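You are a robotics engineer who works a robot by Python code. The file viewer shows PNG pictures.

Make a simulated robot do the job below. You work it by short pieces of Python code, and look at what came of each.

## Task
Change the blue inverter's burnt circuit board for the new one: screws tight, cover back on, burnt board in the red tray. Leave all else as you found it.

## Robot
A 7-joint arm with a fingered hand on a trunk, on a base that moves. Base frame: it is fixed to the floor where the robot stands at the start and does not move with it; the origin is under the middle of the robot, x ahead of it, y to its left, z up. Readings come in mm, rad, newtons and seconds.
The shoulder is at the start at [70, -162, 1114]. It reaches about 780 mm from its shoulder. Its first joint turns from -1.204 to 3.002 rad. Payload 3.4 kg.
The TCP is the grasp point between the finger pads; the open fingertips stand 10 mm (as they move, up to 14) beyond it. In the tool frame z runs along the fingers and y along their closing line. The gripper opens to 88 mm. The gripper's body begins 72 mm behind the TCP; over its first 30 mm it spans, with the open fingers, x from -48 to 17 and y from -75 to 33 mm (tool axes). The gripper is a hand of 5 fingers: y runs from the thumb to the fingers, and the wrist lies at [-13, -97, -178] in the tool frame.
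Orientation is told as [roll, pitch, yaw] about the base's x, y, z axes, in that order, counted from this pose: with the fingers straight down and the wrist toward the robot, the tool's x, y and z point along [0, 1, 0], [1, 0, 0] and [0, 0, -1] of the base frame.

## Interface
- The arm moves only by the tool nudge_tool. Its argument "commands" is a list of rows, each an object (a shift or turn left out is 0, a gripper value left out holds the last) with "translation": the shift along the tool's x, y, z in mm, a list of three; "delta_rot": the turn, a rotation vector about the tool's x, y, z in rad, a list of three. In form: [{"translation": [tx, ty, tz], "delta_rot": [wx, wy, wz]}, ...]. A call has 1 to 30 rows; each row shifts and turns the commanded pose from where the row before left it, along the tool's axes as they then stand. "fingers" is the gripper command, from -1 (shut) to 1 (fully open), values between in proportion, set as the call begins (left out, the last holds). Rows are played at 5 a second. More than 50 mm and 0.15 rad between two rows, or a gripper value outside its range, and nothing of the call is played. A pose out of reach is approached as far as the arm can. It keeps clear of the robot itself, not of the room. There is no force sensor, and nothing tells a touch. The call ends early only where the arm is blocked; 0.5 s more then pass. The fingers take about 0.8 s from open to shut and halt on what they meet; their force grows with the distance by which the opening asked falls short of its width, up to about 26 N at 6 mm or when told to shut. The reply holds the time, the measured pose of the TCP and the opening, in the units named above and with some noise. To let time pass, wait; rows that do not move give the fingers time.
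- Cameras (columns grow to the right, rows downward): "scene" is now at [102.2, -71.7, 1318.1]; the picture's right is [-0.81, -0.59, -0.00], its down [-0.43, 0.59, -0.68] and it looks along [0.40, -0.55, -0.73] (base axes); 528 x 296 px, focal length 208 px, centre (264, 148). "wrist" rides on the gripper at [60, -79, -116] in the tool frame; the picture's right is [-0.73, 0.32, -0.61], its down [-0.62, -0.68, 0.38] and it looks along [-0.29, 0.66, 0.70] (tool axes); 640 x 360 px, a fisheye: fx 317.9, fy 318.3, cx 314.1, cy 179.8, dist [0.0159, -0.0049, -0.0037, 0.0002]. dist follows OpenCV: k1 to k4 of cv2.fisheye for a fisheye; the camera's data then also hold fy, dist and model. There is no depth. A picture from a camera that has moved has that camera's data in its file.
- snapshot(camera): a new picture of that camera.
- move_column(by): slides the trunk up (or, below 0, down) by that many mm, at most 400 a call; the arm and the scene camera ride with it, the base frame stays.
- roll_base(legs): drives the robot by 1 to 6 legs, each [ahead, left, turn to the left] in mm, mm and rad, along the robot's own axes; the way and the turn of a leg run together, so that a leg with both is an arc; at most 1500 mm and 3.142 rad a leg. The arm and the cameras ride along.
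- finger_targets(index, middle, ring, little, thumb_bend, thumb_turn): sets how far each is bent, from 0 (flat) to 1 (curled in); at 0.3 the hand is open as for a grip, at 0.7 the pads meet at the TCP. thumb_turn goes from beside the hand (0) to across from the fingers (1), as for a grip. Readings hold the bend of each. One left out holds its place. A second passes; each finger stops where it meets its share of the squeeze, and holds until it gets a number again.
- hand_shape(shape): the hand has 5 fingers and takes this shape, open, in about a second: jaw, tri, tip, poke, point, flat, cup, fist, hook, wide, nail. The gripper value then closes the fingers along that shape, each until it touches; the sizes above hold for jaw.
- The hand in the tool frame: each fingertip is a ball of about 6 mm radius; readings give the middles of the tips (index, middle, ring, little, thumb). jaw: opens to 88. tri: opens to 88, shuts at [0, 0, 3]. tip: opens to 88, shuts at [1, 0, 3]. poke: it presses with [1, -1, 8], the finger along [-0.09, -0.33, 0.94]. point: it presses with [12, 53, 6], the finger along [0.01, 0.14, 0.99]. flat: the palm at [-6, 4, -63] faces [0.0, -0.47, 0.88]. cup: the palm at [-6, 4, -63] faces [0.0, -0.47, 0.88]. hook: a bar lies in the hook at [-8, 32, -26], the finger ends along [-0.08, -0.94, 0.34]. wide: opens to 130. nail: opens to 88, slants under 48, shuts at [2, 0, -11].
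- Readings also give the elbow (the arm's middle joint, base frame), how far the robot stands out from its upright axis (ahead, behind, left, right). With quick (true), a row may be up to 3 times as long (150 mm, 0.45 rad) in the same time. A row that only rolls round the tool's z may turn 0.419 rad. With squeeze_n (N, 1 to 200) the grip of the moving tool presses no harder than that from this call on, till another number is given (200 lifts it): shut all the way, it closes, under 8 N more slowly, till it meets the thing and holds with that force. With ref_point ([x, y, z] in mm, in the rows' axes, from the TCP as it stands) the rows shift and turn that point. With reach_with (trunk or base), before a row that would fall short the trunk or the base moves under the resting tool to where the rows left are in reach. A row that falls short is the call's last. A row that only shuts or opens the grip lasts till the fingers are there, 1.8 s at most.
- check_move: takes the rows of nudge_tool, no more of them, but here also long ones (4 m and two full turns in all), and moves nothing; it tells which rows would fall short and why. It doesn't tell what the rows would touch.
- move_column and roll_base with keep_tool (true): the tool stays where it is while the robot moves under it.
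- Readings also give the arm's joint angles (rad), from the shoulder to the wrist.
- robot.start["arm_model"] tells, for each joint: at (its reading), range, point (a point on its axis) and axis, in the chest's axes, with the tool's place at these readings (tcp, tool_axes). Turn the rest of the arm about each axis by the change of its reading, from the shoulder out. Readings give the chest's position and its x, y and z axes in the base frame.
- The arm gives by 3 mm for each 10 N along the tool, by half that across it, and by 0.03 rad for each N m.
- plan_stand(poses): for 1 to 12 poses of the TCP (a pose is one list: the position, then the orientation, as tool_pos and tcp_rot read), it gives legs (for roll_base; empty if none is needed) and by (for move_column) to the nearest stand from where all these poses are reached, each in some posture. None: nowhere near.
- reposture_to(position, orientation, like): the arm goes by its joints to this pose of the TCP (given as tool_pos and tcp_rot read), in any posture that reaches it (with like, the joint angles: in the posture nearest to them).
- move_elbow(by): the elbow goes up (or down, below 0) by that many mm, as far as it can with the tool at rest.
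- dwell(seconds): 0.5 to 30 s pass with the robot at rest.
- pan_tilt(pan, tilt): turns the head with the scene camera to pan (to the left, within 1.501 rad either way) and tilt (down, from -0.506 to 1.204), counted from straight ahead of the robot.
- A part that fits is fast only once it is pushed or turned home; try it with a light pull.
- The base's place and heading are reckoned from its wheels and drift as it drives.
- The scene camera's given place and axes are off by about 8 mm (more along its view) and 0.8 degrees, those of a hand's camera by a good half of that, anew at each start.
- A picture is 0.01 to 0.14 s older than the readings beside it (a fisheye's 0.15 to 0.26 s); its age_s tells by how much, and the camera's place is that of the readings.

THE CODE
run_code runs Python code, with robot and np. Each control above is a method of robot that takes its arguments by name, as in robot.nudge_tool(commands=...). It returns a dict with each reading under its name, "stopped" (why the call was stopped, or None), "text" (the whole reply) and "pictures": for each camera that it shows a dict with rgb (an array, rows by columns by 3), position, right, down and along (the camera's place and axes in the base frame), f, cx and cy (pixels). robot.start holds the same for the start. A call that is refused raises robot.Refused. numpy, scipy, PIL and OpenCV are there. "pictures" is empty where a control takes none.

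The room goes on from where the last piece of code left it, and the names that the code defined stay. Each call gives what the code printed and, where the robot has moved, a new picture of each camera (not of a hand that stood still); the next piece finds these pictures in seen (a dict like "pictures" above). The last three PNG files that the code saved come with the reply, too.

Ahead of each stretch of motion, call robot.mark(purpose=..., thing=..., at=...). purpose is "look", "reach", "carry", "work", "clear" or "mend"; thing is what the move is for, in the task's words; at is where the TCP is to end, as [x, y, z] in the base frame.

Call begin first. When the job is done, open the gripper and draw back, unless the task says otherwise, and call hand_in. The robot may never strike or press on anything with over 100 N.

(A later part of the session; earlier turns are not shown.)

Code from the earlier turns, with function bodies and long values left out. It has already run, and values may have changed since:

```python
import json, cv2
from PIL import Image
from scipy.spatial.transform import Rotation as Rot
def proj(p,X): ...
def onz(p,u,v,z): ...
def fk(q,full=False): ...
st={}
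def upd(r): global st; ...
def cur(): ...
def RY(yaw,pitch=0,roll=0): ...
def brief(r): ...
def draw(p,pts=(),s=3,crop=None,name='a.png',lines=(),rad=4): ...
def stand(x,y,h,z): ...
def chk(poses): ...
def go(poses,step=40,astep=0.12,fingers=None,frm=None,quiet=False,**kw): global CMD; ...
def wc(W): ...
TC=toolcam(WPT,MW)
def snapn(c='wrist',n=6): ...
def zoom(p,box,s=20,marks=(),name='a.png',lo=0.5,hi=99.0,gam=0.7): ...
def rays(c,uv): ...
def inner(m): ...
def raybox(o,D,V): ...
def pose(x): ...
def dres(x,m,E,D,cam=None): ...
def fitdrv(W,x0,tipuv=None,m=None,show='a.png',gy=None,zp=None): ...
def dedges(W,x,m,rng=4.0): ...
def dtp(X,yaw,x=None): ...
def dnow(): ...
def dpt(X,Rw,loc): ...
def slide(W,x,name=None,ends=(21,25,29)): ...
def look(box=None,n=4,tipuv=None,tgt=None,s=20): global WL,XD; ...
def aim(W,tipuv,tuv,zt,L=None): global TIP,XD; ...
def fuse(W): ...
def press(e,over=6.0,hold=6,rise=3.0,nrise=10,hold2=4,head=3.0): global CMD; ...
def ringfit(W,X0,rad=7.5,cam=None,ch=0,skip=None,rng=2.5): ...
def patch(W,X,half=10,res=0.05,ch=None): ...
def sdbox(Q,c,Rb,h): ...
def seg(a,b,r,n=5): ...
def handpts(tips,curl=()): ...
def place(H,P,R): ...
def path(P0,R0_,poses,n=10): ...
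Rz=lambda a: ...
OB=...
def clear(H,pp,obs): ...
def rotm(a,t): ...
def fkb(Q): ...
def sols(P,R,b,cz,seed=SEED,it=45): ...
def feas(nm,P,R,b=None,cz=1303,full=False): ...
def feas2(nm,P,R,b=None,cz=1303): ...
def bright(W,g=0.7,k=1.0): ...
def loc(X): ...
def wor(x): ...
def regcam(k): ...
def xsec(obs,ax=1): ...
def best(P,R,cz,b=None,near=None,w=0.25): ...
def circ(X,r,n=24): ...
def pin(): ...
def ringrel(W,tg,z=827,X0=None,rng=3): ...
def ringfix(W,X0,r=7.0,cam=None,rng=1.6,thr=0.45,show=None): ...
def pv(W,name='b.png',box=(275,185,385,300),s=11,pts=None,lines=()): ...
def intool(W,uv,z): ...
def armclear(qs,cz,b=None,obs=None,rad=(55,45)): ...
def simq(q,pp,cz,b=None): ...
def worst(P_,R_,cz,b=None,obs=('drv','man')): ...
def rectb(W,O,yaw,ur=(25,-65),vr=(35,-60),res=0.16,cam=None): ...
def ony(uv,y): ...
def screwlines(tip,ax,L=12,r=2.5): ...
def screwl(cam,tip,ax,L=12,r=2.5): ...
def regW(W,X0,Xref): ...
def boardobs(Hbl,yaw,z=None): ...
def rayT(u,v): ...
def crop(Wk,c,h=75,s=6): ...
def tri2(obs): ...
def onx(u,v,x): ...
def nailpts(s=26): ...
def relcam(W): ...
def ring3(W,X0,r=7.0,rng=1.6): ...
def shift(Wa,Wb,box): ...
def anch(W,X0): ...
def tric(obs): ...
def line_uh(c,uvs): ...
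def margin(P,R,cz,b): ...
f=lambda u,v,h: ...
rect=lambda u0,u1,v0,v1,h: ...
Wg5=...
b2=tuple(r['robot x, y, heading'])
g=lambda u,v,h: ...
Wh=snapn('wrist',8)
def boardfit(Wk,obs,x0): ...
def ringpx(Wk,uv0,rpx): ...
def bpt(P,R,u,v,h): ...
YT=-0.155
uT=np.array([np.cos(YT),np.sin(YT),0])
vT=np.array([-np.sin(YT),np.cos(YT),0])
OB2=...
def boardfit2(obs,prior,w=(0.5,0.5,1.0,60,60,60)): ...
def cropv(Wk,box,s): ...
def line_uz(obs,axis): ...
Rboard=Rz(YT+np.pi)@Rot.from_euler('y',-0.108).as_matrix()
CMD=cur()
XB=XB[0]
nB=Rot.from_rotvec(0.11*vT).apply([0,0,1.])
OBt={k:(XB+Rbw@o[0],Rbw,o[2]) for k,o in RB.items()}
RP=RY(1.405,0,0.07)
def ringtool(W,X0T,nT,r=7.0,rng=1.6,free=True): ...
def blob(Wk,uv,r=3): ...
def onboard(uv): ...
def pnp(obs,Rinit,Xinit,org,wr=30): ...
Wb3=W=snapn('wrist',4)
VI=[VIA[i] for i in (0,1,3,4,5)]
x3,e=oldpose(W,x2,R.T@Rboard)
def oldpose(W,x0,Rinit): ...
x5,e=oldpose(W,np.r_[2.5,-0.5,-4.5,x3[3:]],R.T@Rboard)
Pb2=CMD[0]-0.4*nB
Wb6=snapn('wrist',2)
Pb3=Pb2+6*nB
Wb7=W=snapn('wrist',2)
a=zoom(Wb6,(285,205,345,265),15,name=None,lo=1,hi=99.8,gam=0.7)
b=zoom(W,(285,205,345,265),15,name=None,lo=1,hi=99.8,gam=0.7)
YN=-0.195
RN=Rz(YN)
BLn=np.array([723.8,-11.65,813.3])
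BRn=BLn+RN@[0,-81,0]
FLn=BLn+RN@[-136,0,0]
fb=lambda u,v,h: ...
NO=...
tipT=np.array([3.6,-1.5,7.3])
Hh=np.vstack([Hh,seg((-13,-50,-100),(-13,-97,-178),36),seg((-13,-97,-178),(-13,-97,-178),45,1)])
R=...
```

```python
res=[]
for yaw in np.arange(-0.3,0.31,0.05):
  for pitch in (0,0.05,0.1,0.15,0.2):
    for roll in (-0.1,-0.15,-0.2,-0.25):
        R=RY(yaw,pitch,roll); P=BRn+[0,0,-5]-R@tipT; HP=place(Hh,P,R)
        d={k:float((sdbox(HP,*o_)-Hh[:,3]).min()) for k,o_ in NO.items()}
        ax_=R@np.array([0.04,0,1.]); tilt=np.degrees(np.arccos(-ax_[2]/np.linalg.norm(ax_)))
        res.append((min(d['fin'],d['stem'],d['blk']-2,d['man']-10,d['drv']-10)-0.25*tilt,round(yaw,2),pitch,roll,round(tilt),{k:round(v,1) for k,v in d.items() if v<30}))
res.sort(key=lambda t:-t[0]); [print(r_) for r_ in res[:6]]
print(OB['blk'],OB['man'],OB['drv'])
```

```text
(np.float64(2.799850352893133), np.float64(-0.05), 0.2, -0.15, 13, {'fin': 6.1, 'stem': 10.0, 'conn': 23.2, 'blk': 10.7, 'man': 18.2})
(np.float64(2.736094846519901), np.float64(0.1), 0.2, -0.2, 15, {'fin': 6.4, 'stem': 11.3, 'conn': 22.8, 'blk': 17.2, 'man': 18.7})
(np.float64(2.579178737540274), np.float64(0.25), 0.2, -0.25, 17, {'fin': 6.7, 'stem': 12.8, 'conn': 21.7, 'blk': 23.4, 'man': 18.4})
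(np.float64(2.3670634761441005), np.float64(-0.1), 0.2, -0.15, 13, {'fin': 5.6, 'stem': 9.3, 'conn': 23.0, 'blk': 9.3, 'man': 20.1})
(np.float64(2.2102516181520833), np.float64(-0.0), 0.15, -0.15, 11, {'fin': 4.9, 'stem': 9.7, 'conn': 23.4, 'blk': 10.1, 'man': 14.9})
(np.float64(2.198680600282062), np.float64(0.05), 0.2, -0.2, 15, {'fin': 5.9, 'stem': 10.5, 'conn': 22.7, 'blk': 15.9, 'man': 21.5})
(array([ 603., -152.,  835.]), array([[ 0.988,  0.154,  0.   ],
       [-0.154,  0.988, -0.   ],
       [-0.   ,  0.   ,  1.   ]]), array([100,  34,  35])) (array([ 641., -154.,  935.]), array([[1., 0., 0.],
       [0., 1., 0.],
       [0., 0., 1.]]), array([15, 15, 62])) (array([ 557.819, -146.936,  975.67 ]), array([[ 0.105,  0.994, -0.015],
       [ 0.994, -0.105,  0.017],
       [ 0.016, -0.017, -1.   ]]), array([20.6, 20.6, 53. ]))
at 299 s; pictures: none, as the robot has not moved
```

```python
RI=RY(-0.03,0.15,-0.15); axI=RI@np.array([0.04,0,1.]); axI/=np.linalg.norm(axI)
PI=BRn-7*axI-RI@tipT; print(PI,axI)
Pc=CMD[0]
poses=[(Pc+16*nB,RP,5),(Pc+[-4,-5,55],RY(1.15,0.02,0.0)),(np.array([738,50,885.]),RY(0.45,0.1,-0.12)),(np.array([718,-65,875.]),RI),(PI+[2,2,20],RI,25),(PI,RI,12)]
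pp=path(*CMD,poses,8); clear(Hh,pp,dict(NO,finT=OBt['fin1'],fin2T=OBt['fin2'],bulb=OB2['bulb']))
for cz in (1237,1300):
    qs,me=simq(np.array(st['joint angles']),pp,cz,b=b2); C2,CR2=stand(*b2,cz); print(cz,me,[q.round(2).tolist() for q in qs[15::8]],armclear(qs,cz,b=b2),(C2+CR2@fk(qs[-1],True)[2][3]).round())
chk(poses)
```

```text
[711.734 -92.925 827.624] [-0.152 -0.105 -0.983]
   fin 5.7 at step 47 pt [  2. -28. -17.   8.]
   stem 15.4 at step 47 pt [  2. -28. -17.   8.]
   fin2 43.2 at step 29 pt [  2. -28. -17.   8.]
   conn 27.8 at step 47 pt [  2.  -9. -11.   7.]
   blk 11.4 at step 47 pt [-34.   1. -42.   7.]
   man 17.1 at step 47 pt [ -36.  -65. -108.   12.]
   drv 35.9 at step 47 pt [ -13.  -97. -178.   45.]
   slide 78.5 at step 47 pt [ -13.  -80. -140.   35.]
   finT 5.2 at step 0 pt [-34.   6. -31.   7.]
   fin2T 31.5 at step 0 pt [  0. -32. -42.  13.]
   bulb 46.1 at step 0 pt [  6.  30. -36.   9.]
1237 0.012341502065222144 [[1.15, 0.86, -1.56, 1.54, 1.57, -0.67, -0.45], [1.1, 1.1, -1.55, 1.84, 0.79, -0.85, 0.68], [1.03, 1.27, -1.52, 1.81, 0.74, -0.95, 0.99], [0.97, 1.27, -1.55, 1.72, 0.72, -0.83, 0.98], [0.93, 1.25, -1.56, 1.67, 0.68, -0.78, 1.01]] {'drv': -7, 'slide': 88, 'blk': 110, 'man': 17, 'lpl': 165} [ 455. -188. 1164.]
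1300 0.020230436077713708 [[1.04, 0.78, -1.58, 1.37, 1.63, -0.56, -0.6], [0.94, 1.01, -1.52, 1.69, 0.67, -0.74, 0.71], [0.84, 1.16, -1.46, 1.65, 0.63, -0.84, 1.04], [0.79, 1.16, -1.48, 1.54, 0.61, -0.72, 1.03], [0.76, 1.12, -1.48, 1.48, 0.58, -0.67, 1.05]] {'drv': 2, 'slide': 89, 'blk': 110, 'man': 20, 'lpl': 169} [ 463. -168. 1186.]
every row is in reach
fingertips at the last pose, as now bent (base frame): [[721.0, -88.0, 838.0], [716.0, -93.0, 875.0], [715.0, -106.0, 883.0], [714.0, -114.0, 889.0], [704.0, -89.0, 842.0]]
at 299 s; pictures: scene, wrist
```

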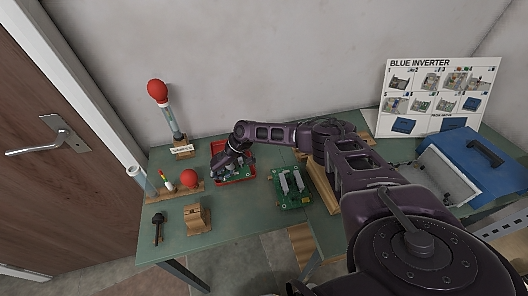

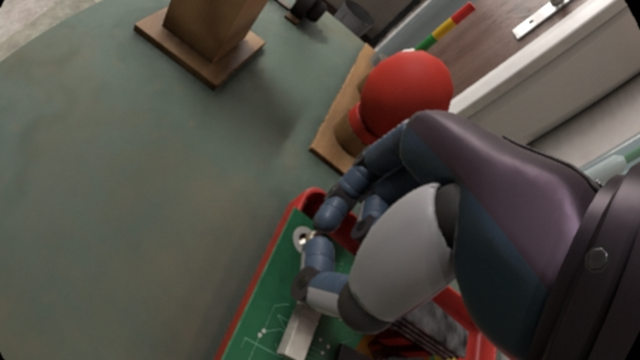

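```python
for cz in (1350,1400,1450):
    qs,me=simq(np.array(st['joint angles']),pp,cz,b=b2); C2,CR2=stand(*b2,cz); print(cz,round(me,1),qs[-1].round(2),armclear(qs[16:],cz,b=b2),(C2+CR2@fk(qs[-1],True)[2][3]).round())
for cz in (1300,1400):
    Q,W_,m=sols(PI+10*axI,RI,b2,cz); k=(Q[:,5]<0)&(Q[:,2]<0.6); Q,W_,m=Q[k],W_[k],m[k]; o=np.argsort(W_[:,3,1])
    for i in o[::max(1,len(o)//8)]: print(cz,W_[i,3].round(),round(m[i],2),armclear([Q[i]],cz,b=b2))
```

```text
1350 0.0 [ 0.65  1.   -1.42  1.27  0.53 -0.57  1.04] {'drv': 8, 'slide': 89, 'blk': 110, 'man': 21, 'lpl': 170} [ 467. -146. 1200.]
1400 30.5 [ 1.03  0.69 -2.53  0.92  2.86  0.22 -0.51] {'drv': 18, 'slide': 78, 'blk': 99, 'man': 3, 'lpl': 153} [ 539.  -75. 1253.]
1450 58.6 [ 0.81  0.52 -2.49  0.52  2.81  0.08 -0.38] {'drv': 31, 'slide': 89, 'blk': 110, 'man': 21, 'lpl': 170} [ 517.  -31. 1244.]
1300 [ 456. -166. 1172.] 0.74 {'drv': -7, 'slide': 80, 'blk': 100, 'man': 14, 'lpl': 162}
1300 [ 434. -162. 1145.] 0.66 {'drv': -12, 'slide': 77, 'blk': 100, 'man': 13, 'lpl': 160}
1300 [ 422. -157. 1130.] 0.61 {'drv': -14, 'slide': 76, 'blk': 100, 'man': 13, 'lpl': 157}
1300 [ 410. -148. 1111.] 0.56 {'drv': -16, 'slide': 73, 'blk': 100, 'man': 14, 'lpl': 154}
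1300 [ 396. -131. 1086.] 0.49 {'drv': -16, 'slide': 68, 'blk': 100, 'man': 15, 'lpl': 149}
1300 [ 538. -128. 1244.] 0.0 {'drv': 18, 'slide': 80, 'blk': 100, 'man': 17, 'lpl': 164}
1300 [ 392. -123. 1077.] 0.46 {'drv': -14, 'slide': 67, 'blk': 100, 'man': 15, 'lpl': 146}
1300 [ 382.  -89. 1048.] 0.38 {'drv': -1, 'slide': 63, 'blk': 100, 'man': 17, 'lpl': 144}
1300 [ 386.  -16. 1014.] 0.27 {'drv': 19, 'slide': 63, 'blk': 100, 'man': 17, 'lpl': 164}
1400 [ 474. -105. 1208.] 0.9 {'drv': 12, 'slide': 80, 'blk': 100, 'man': 17, 'lpl': 164}
1400 [ 461. -104. 1198.] 0.9 {'drv': 10, 'slide': 80, 'blk': 100, 'man': 17, 'lpl': 164}
1400 [ 511.  -95. 1235.] 0.54 {'drv': 19, 'slide': 80, 'blk': 100, 'man': 17, 'lpl': 164}
1400 [ 522.  -88. 1242.] 0.36 {'drv': 22, 'slide': 80, 'blk': 100, 'man': 17, 'lpl': 164}
1400 [ 537.  -74. 1249.] 0.11 {'drv': 26, 'slide': 80, 'blk': 100, 'man': 17, 'lpl': 164}
1400 [ 544.  -66. 1252.] 0.0 {'drv': 27, 'slide': 80, 'blk': 100, 'man': 17, 'lpl': 164}
1400 [ 416.  -60. 1142.] 0.78 {'drv': 13, 'slide': 79, 'blk': 100, 'man': 17, 'lpl': 164}
1400 [ 412.  -27. 1125.] 0.72 {'drv': 19, 'slide': 79, 'blk': 100, 'man': 17, 'lpl': 164}
1400 [ 423.   20. 1116.] 0.59 {'drv': 27, 'slide': 80, 'blk': 100, 'man': 17, 'lpl': 164}
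at 299 s; pictures: none, as the robot has not moved
```

```python
RI=RY(-0.05,0.18,-0.19); axI=RI@np.array([0.04,0,1.]); axI/=np.linalg.norm(axI); PI=BRn-7*axI-RI@tipT
robot.mark(purpose='carry',thing='back-right screw to the new board',at=(PI+12*axI).round().tolist())
r=go([(Pc+14*nB,RP,4),(Pc+[-6,-8,45],RY(1.15,0.02,0.0)),(np.array([700,60,875.]),RY(0.4,0.1,-0.12))],astep=0.13)
r=upd(robot.move_column(by=140,keep_tool=True)); brief(r); CMD=cur(); print(st['fingertips'],st['chest position'])
Wc1=W=snapn('wrist',3)
zoom(W,(275,205,345,270),15,name='a.png',lo=1,hi=99.8,gam=0.7);
poses=[(np.array([716,-65,872.]),RI),(PI+[2,2,20],RI,25),(PI,RI,12)]
pp=path(*CMD,poses,8); clear(Hh,pp,NO)
qs,me=simq(np.array(st['joint angles']),pp,st['chest position'][2],b=b2); print(me,qs[-1].round(2),armclear(qs,st['chest position'][2],b=b2))
```

```text
stop None t 302.3 pos [701.0, 60.7, 876.2] rot [-0.114, 0.1, 0.403] w 2.8 q [1.045, 1.114, -1.559, 1.997, 0.635, -0.942, 0.894] elb [488.6, -166.4, 1153.3]
stop None t 305.0 pos [700.5, 61.2, 876.2] rot [-0.114, 0.1, 0.403] w 2.5 q [0.782, 0.897, -1.585, 1.583, 0.354, -0.67, 1.021] elb [492.1, -125.6, 1221.3]
[[3.1, 5.3, -9.5], [-7.1, -1.6, -45.8], [-20.8, -5.0, -52.1], [-29.6, -5.6, -55.9], [1.5, -9.2, -11.4]] [219.1, 220.5, 1374.3]
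   fin 5.7 at step 23 pt [  2. -28. -17.   8.]
   stem 15.4 at step 23 pt [  2. -28. -17.   8.]
   fin2 33.4 at step 4 pt [  2.  -9. -11.   7.]
   conn 27.0 at step 23 pt [  2.  -9. -11.   7.]
   blk 13.7 at step 23 pt [-34.   4. -37.   7.]
   man 23.8 at step 23 pt [ -36.  -65. -108.   12.]
   drv 46.7 at step 23 pt [ -13.  -97. -178.   45.]
   slide 85.5 at step 23 pt [ -13.  -62. -120.   36.]
0.015991894846004825 [ 0.71  0.91 -1.56  1.14  0.54 -0.55  1.09] {'drv': 22, 'slide': 96, 'blk': 114, 'man': 29, 'lpl': 179}
at 305 s; pictures: scene, wrist, a.png
```

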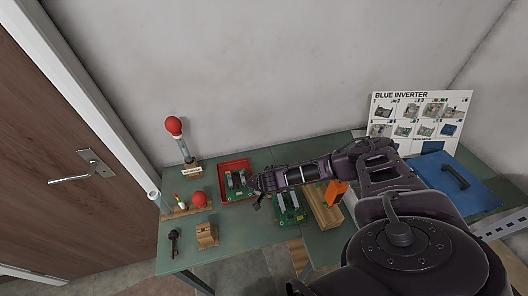

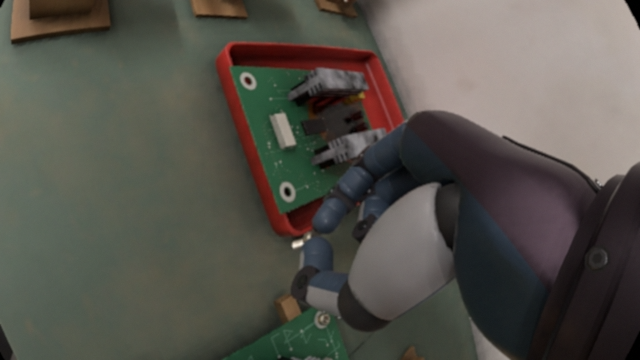

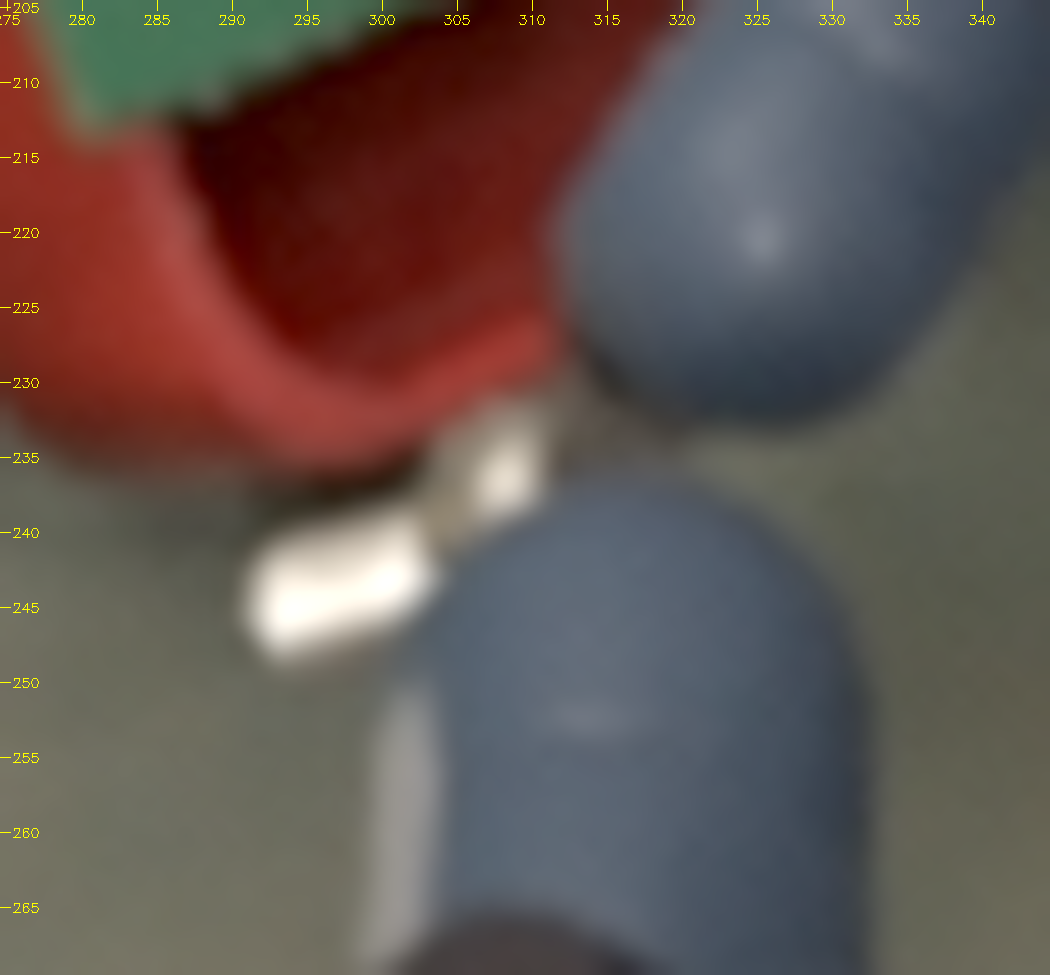

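```python
P,R=cur(); cam=wc(W)
X=ringfix(W,onz(cam,322,319,813.3),7.0,cam=cam); print(X,BLn)
e1=onz(cam,311,308.5,813.3); e2=onz(cam,235,352.5,813.3); print('left edge dir',np.arctan2(*(e1-e2)[[1,0]]))
for Wk,nm in ((Wg5,'stand1'),(Wh,'stand2')): pass
c2=wc(Wh); xa=ringfit(Wh,onz(c2,36,204,813.3),7.0)[0]; xb=ringfit(Wh,onz(c2,90.5,241.5,813.3),7.0)[0]; print(xa,xb,np.linalg.norm(xa-xb),np.arctan2(*(xa-xb)[[1,0]])-np.pi/2)
o,d=rayT(292.5,244.7)
for z in (8,9.1,10): print(o+d*((z-o[2])/d[2]))
```

```text
(array([723.987, -13.498, 813.3  ]), array([321.39 , 318.835]), 39, np.float64(0.12661771938146682)) [723.8  -11.65 813.3 ]
left edge dir -0.21731687708972883
[722.797 -14.1   813.3  ] [706.175 -93.152 813.3  ] 80.78041623560955 -0.20724080817234958
[ 4.973 -2.923  8.   ]
[ 4.474 -2.258  9.1  ]
[ 4.066 -1.714 10.   ]
at 305 s; pictures: none, as the robot has not moved
```

```python
BRn=np.array([706.7,-93.0,813.3]); YN=-0.205; RN=Rz(YN); tipT=np.array([4.5,-2.2,9.3])
PI=BRn-4*axI-RI@tipT; print(PI)
poses=[(PI+[3,8,24],RI,45),(PI+[0,0,5],RI,25),(PI,RI,12)]
clear(Hh,path(*CMD,poses,8),{k:NO[k] for k in('fin','fin2','blk','man')})
r=go(poses+[(PI,RI)]*2,astep=0.135); print(st['fingertips'])
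Wc2=W=snapn('wrist',4); P,R=cur(); nT=R.T@[0,0,1.]
try:
    XT,XT3,n=ringtool(W,R.T@(BRn-P),nT); print('pred',R.T@(BRn-P),'fit',XT,XT3,n,proj(TC,XT))
except Exception as e: print(e)
zoom(W,(265,215,335,280),16,name='a.png',lo=1,hi=99.8,gam=0.7);
```

```text
[711.251 -95.295 826.619]
   fin 6.7 at step 23 pt [  2. -28. -17.   8.]
   fin2 22.0 at step 4 pt [  2. -14. -13.   7.]
   blk 11.1 at step 20 pt [-34.   4. -37.   7.]
   man 20.8 at step 15 pt [ -36.  -65. -108.   12.]
stop None t 306.6 pos [712.1, -96.0, 826.4] rot [-0.191, 0.179, -0.049] w 2.5 q [0.7, 0.899, -1.538, 1.134, 0.531, -0.557, 1.08] elb [481.4, -127.4, 1212.9]
[[3.1, 5.3, -9.5], [-7.1, -1.6, -45.8], [-20.8, -5.0, -52.1], [-29.6, -5.6, -55.9], [1.5, -9.2, -11.4]]
pred [ 5.317 -3.12  13.106] fit [ 6.553 -3.331 12.906] [ 6.447 -3.183 13.17 ] 64 [284.19  245.819]
at 307 s; pictures: scene, wrist, a.png
```

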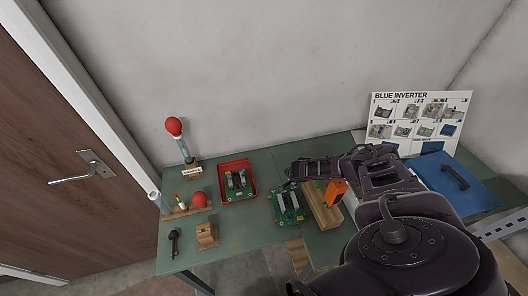

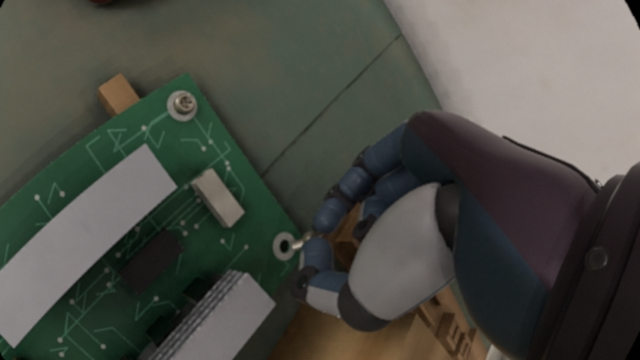

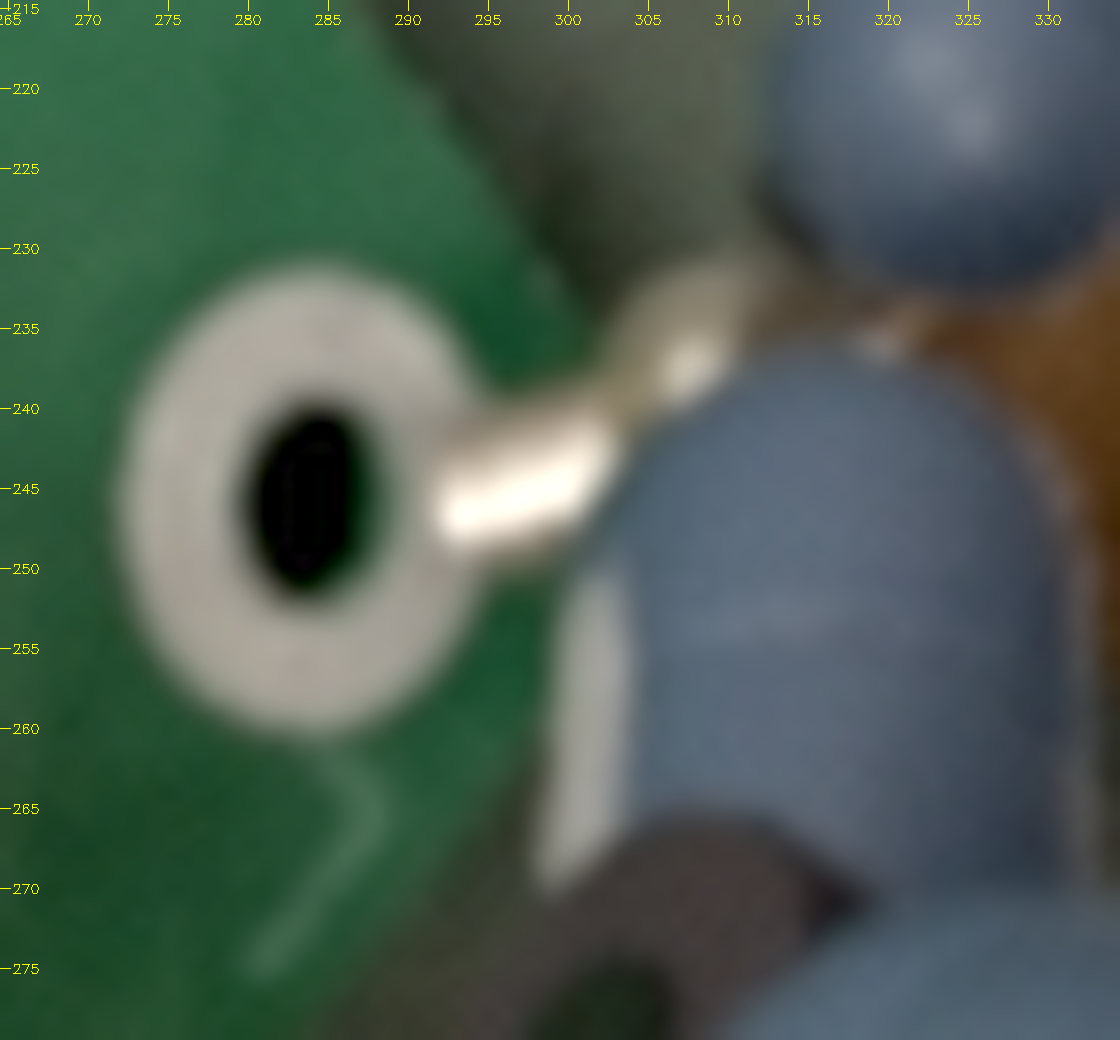

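```python
o,d=rayT(293.3,245.8); tipT=o+d*((9.4-o[2])/d[2]); hT=(XT+XT3)/2; offT=hT-tipT; print(tipT,offT)
aT=np.array([0.07,-0.05,1.0]); lat=offT-aT*offT[2]
Pa=CMD[0]+RI@(lat+aT*1.0); Pm_=CMD[0]+RI@offT; Pe=Pm_+RI@aT*2.5+[0,0,-2.5]
r=go([(Pa,RI),(Pm_,RI),(Pe,RI,2.6),(Pe,RI),(Pe,RI)]); print(st['fingertips'])
Wc3=W=snapn('wrist',4)
zoom(W,(270,210,340,275),16,name='a.png',lo=1,hi=99.8,gam=0.7);
```

```text
[ 3.708 -2.306  9.4  ] [ 2.792 -0.951  3.638]
stop None t 307.9 pos [710.1, -94.4, 817.0] rot [-0.191, 0.179, -0.049] w 2.5 q [0.681, 0.874, -1.532, 1.096, 0.517, -0.538, 1.089] elb [480.5, -121.7, 1206.5]
[[3.1, 5.3, -9.5], [-7.1, -1.6, -45.8], [-20.8, -5.0, -52.1], [-29.6, -5.6, -55.9], [1.5, -9.2, -11.4]]
at 308 s; pictures: scene, wrist, a.png
```

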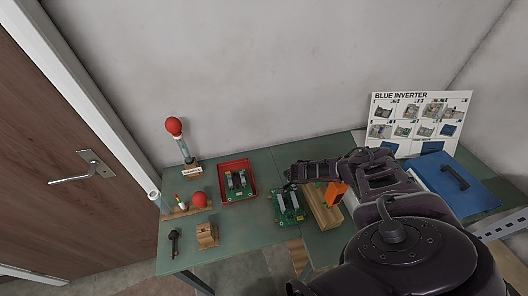

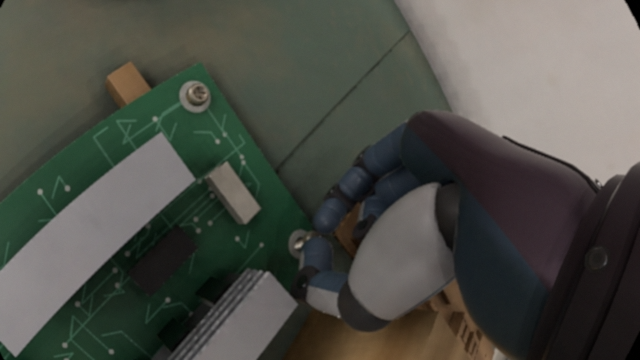

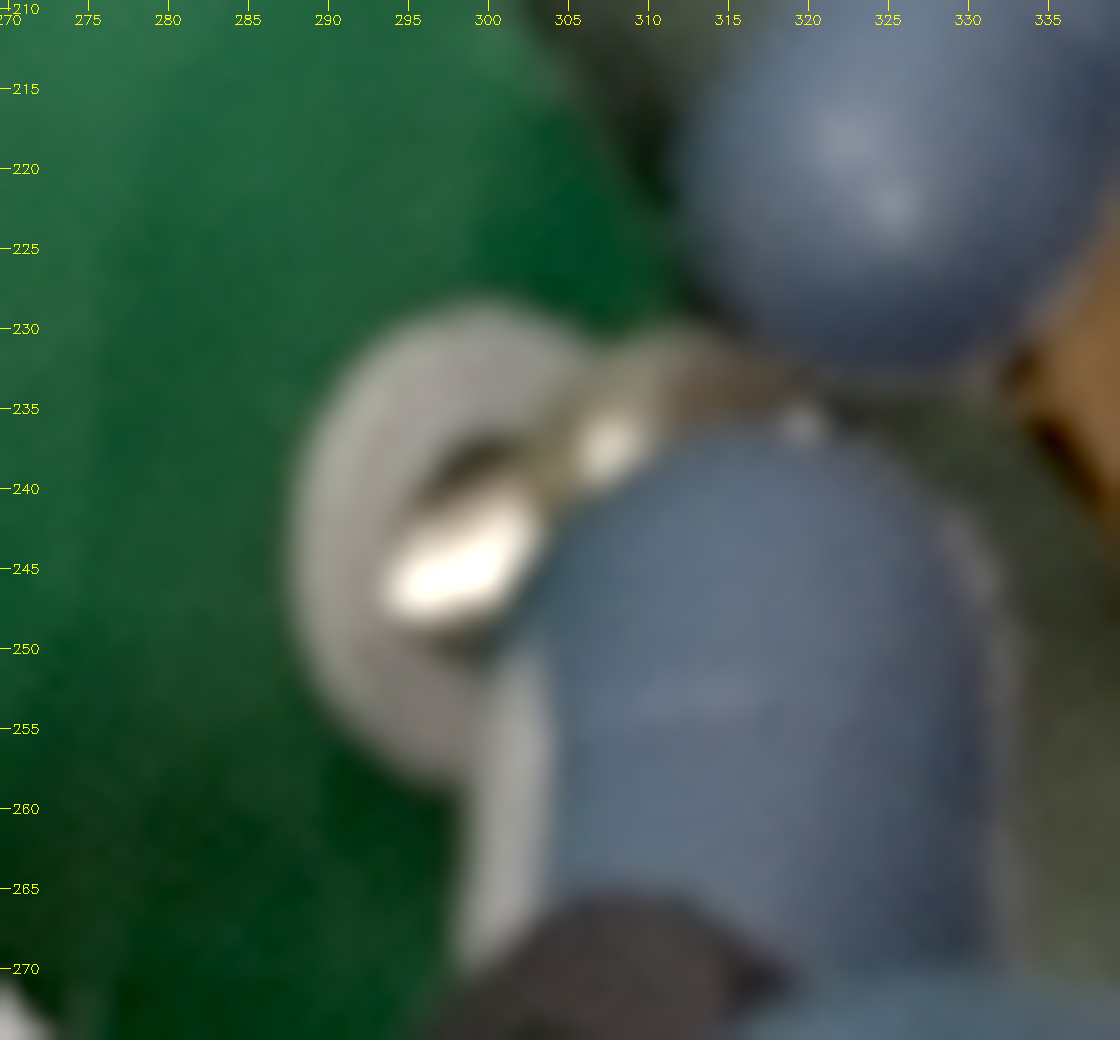

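```python
for Wk,uv in ((Wc2,(182,105)),(Wc3,(195.5,95.5))):
    c=wc(Wk); print(ringfit(Wk,onz(c,*uv,813.3),7.0)[:3], ringfix(Wk,BRn,7.0,cam=c)[:2], 'rail',onz(c,*((121,73.5) if Wk is Wc2 else (130,62)),811.7))
P,R=cur(); print(ringtool(Wc3,R.T@(BRn-P),R.T@[0,0,1.]),R.T@(BRn-P))
```

```text
(array([724.232, -13.718, 813.3  ]), np.float64(7.022115582595644), array([181.837, 105.132])) (array([707.671, -93.084, 813.3  ]), array([284.222, 245.79 ])) rail [715.084  14.991 811.7  ]
(array([723.775, -13.3  , 813.3  ]), np.float64(7.028126354936206), array([194.804,  95.919])) (array([707.056, -92.547, 813.3  ]), array([299.828, 243.724])) rail [714.345  15.617 811.7  ]
(array([ 3.747, -2.705,  3.604]), array([ 4.15 , -3.293,  2.636]), 45) [ 2.018 -2.75   3.946]
at 308 s; pictures: none, as the robot has not moved
```

```python
robot.mark(purpose='clear',thing='back-right screw',at=[722,-75,875])
Pq=CMD[0]
r=go([(Pq,RI)]*2,fingers=13/44-1,squeeze_n=200)
r=go([(Pq+[2,1,14],RI,7),(Pq+[8,20,55],RI,25),(Pq+[8,20,55],RI),(Pq+[8,20,55],RI)])
Wc4=W=snapn('wrist',4)
Image.fromarray(cv2.resize(bright(W,0.6)['rgb'][60:360,0:400],None,fx=4,fy=4,interpolation=cv2.INTER_CUBIC)).save('a.png')
```

```text
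stop None t 309.2 pos [710.2, -94.5, 817.1] rot [-0.191, 0.179, -0.049] w 12.8 q [0.681, 0.874, -1.532, 1.096, 0.517, -0.538, 1.089] elb [480.5, -121.7, 1206.5]
stop None t 310.7 pos [717.1, -76.9, 872.3] rot [-0.19, 0.179, -0.05] w 12.9 q [0.789, 0.991, -1.55, 1.377, 0.543, -0.724, 1.107] elb [483.1, -143.3, 1237.6]
at 311 s; pictures: scene, wrist, a.png
```

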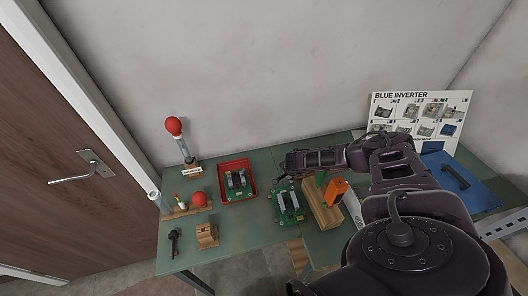

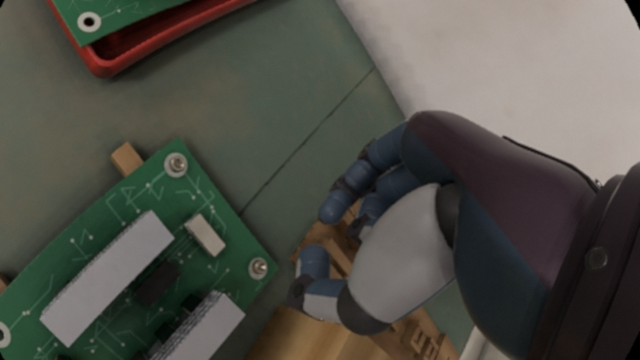

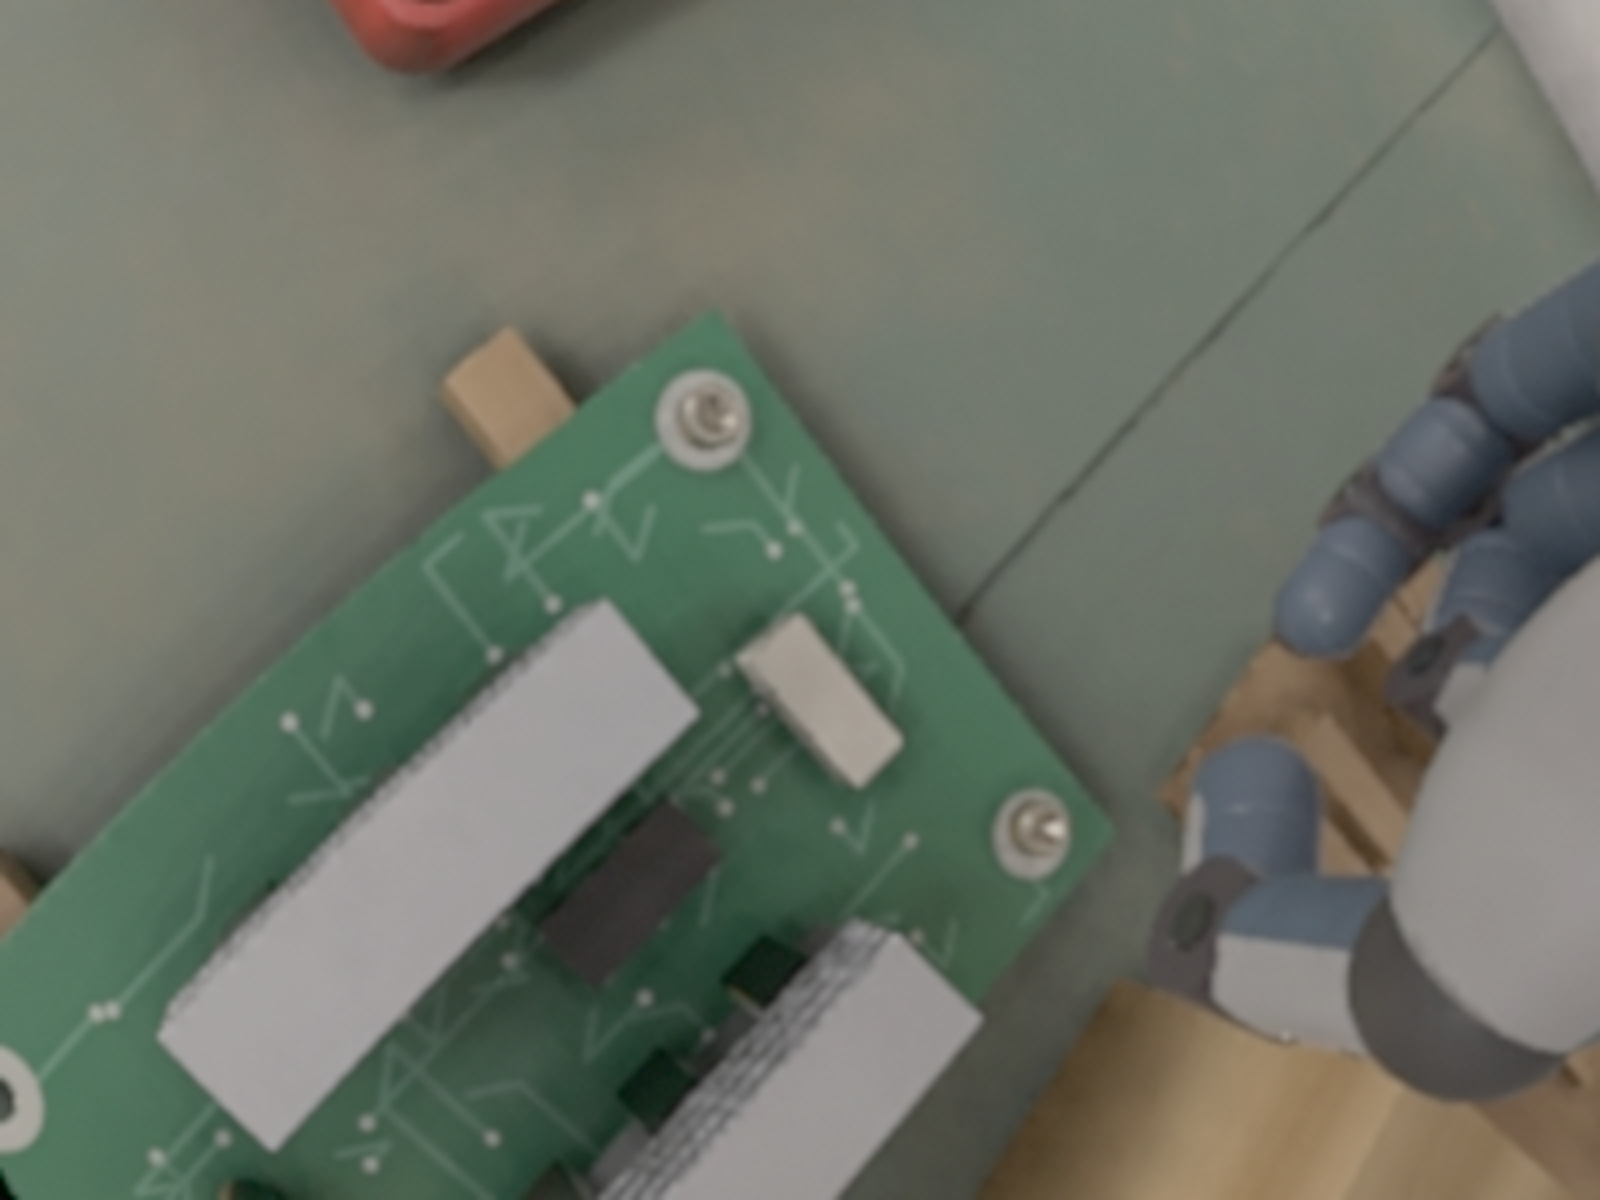

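```python
c=wc(W); xa=ringfit(W,onz(c,89,22,825.3),7.0); print(xa[:2],xa[0]@uT,xa[0]@vT)
sl=0.14; RO=RY(YT,sl,0); nO=-RO[:,2]
SC=(720.5+68*np.cos(sl))*uT+(xa[0]@vT+14)*vT+[0,0,825.3-68*np.sin(sl)]+26*nO
PO=SC-RO@[0.5,-0.5,1.5]; print(PO)
RO2=RY(YT,0.0,0); PO1=PO+17*uT+[0,0,1]; far=PO+RO@[0,80,27.5]; PO2=far+17*uT+[0,0,0.5]-RO2@[0,80,27.5]; print(far,PO2)
poses=[(np.array([775,20,900.]),RY(-0.1,0.15,-0.08)),(PO+38*nO,RO)]
chk(poses+[(PO,RO),(PO1,RO),(PO2,RO2)])
```

```text
(array([741.13 ,  78.696, 825.3  ]), np.float64(6.725210141430944)) 720.095568164054 192.16779485280523
[814.421  80.907 842.972]
[888.898  69.27  804.578] [826.653  78.996 832.578]
every row is in reach
fingertips at the last pose, as now bent (base frame): [[839.0, 81.0, 843.0], [821.0, 75.0, 873.0], [817.0, 62.0, 880.0], [815.0, 53.0, 885.0], [813.0, 85.0, 844.0]]
at 311 s; pictures: scene, wrist
```

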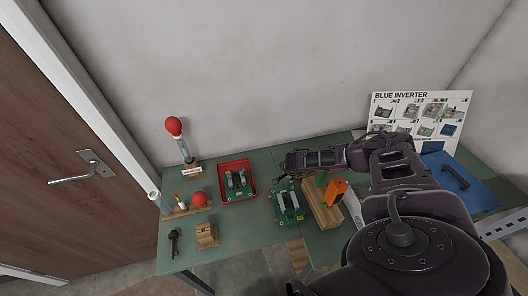

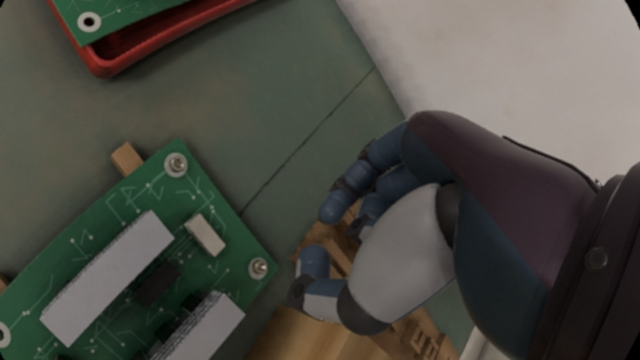

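```python
robot.mark(purpose='reach',thing='burnt circuit board',at=PO.round().tolist())
r=go(poses+[poses[-1]]*3,fingers=86/44-1); print(st['fingertips'])
Wo1=W=snapn('wrist',4); cam=wc(W); cb=dict(cam); cb['rgb']=bright(W,0.6)['rgb']
top=SC+8.5*nO; ey_=RO[:,1]; ex_=RO[:,0]
P,R=cur()
draw(cb,[P+R@np.array(t) for t in st['fingertips']],4,(60,90,420,360),'a.png',[[top+a*34*ey_+b*8.3*ex_ for a,b in ((1,1),(1,-1),(-1,-1),(-1,1),(1,1))],circ(XB*[1,1,0]+[-0.5,-0.8,825.3],7)]);
```

```text
stop None t 312.4 pos [816.8, 78.4, 879.3] rot [-0.004, 0.142, -0.153] w 80.8 q [0.902, 0.552, -1.463, 0.977, 0.688, -0.761, 1.119] elb [549.2, -30.0, 1205.4]
[[-0.9, 47.2, 2.3], [-7.6, -4.0, -41.3], [-20.1, -6.2, -46.2], [-30.3, -7.0, -52.1], [-0.4, -48.6, 2.2]]
at 312 s; pictures: scene, wrist, a.png
```

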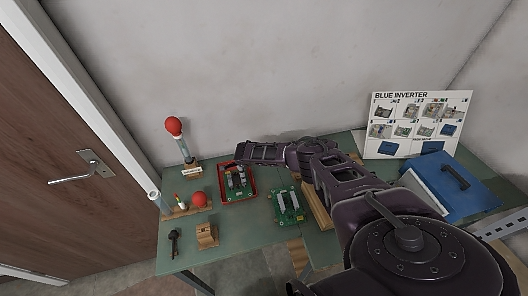

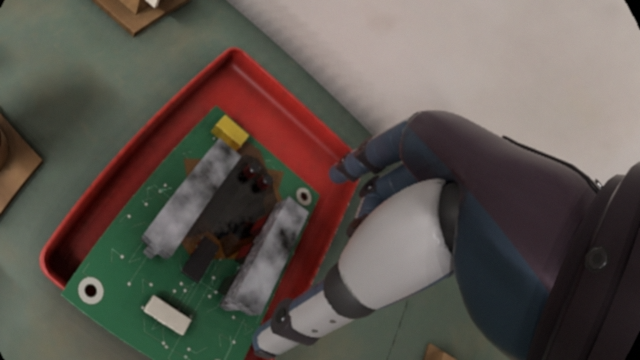

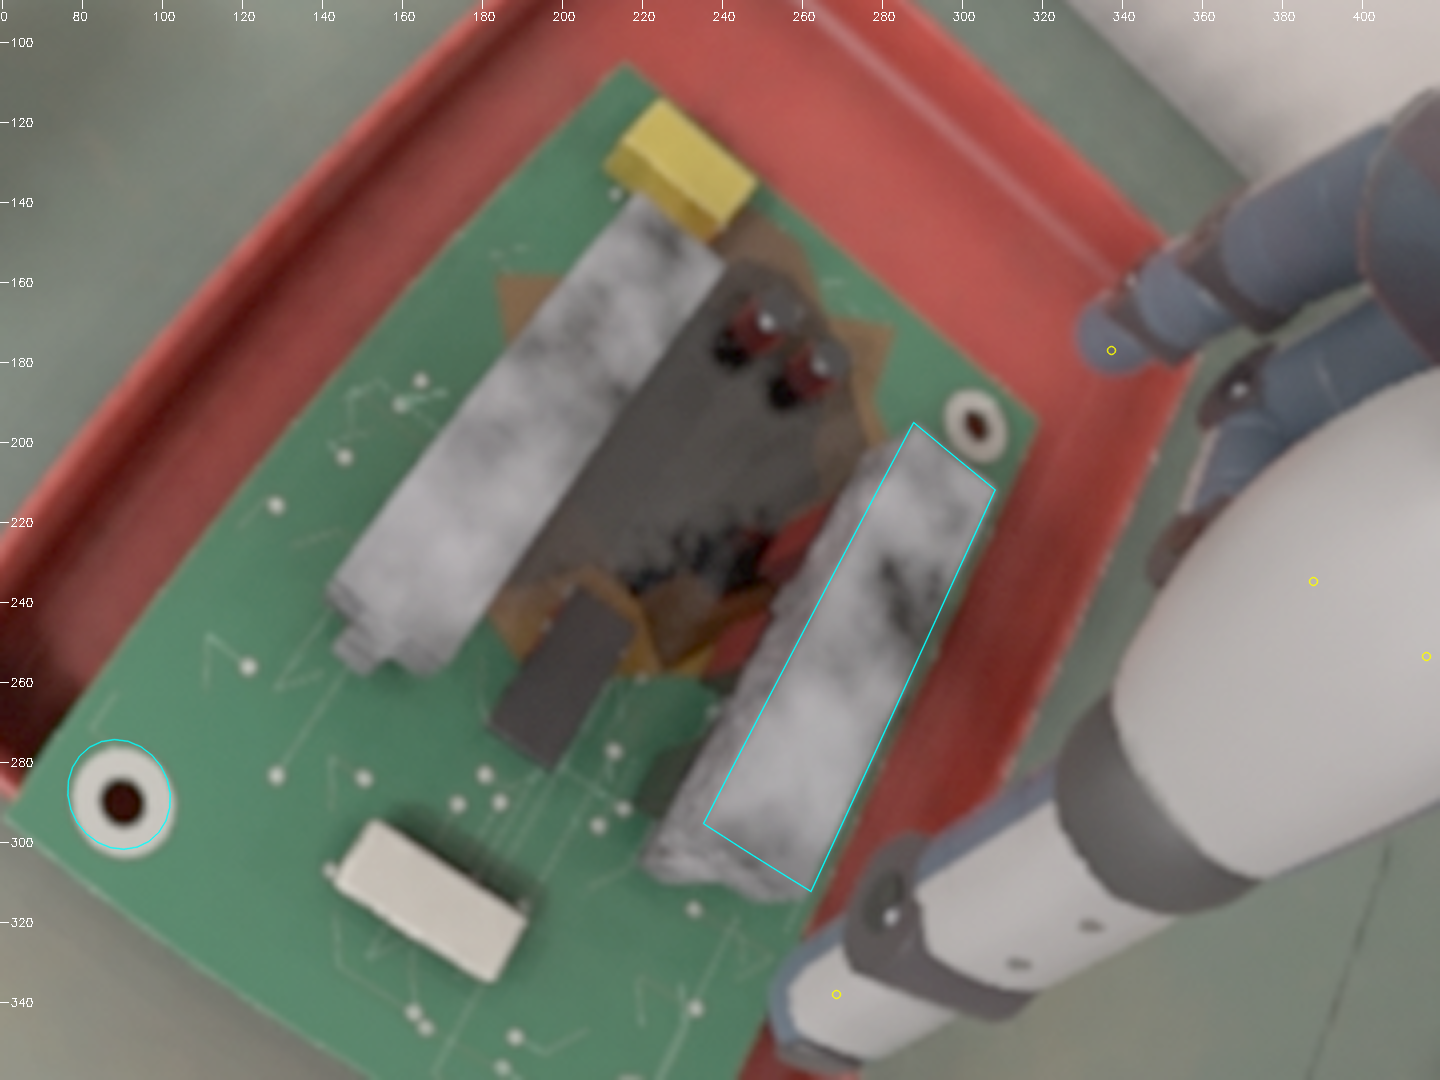

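```python
dd=np.array([2.0,1.5,1.0])
r=go([(PO+dd,RO,14),(PO+dd,RO)])
r=go([(PO+dd,RO)]*2,fingers=-1,squeeze_n=8); print(st['fingertips'])
robot.mark(purpose='carry',thing='burnt circuit board into the red tray',at=PO2.round().tolist())
r=go([(PO1+dd,RO,6),(PO2+dd+[0,0,1],RO2,3),(PO2+dd+[0,0,1],RO2),(PO2+dd+[0,0,1],RO2)],astep=0.04); print(st['fingertips'])
Wo2=W=snapn('wrist',4)
Image.fromarray(cv2.resize(bright(W,0.6)['rgb'][20:360,0:420],None,fx=3.5,fy=3.5,interpolation=cv2.INTER_CUBIC)).save('a.png')
```

```text
stop None t 313.6 pos [815.7, 78.5, 841.7] rot [-0.004, 0.142, -0.153] w 80.8 q [0.857, 0.445, -1.456, 0.754, 0.709, -0.637, 1.052] elb [547.5, -0.1, 1185.4]
stop None t 316.1 pos [815.2, 80.0, 844.3] rot [-0.004, 0.144, -0.153] w 70.8 q [0.857, 0.452, -1.456, 0.77, 0.703, -0.646, 1.059] elb [547.2, -1.8, 1186.0]
[[0.7, 33.8, -2.4], [-7.5, -2.2, -49.0], [-20.6, -4.6, -55.1], [-30.8, -4.2, -59.0], [-0.4, -44.1, 3.1]]
stop None t 318.2 pos [829.5, 80.4, 837.0] rot [-0.004, 0.007, -0.152] w 71.1 q [0.815, 0.428, -1.44, 0.733, 0.433, -0.559, 1.271] elb [540.6, 4.1, 1178.8]
[[0.7, 33.8, -2.4], [-7.5, -2.2, -49.0], [-20.8, -4.4, -55.2], [-30.8, -4.2, -59.0], [-0.4, -44.1, 3.1]]
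at 318 s; pictures: scene, wrist, a.png
```

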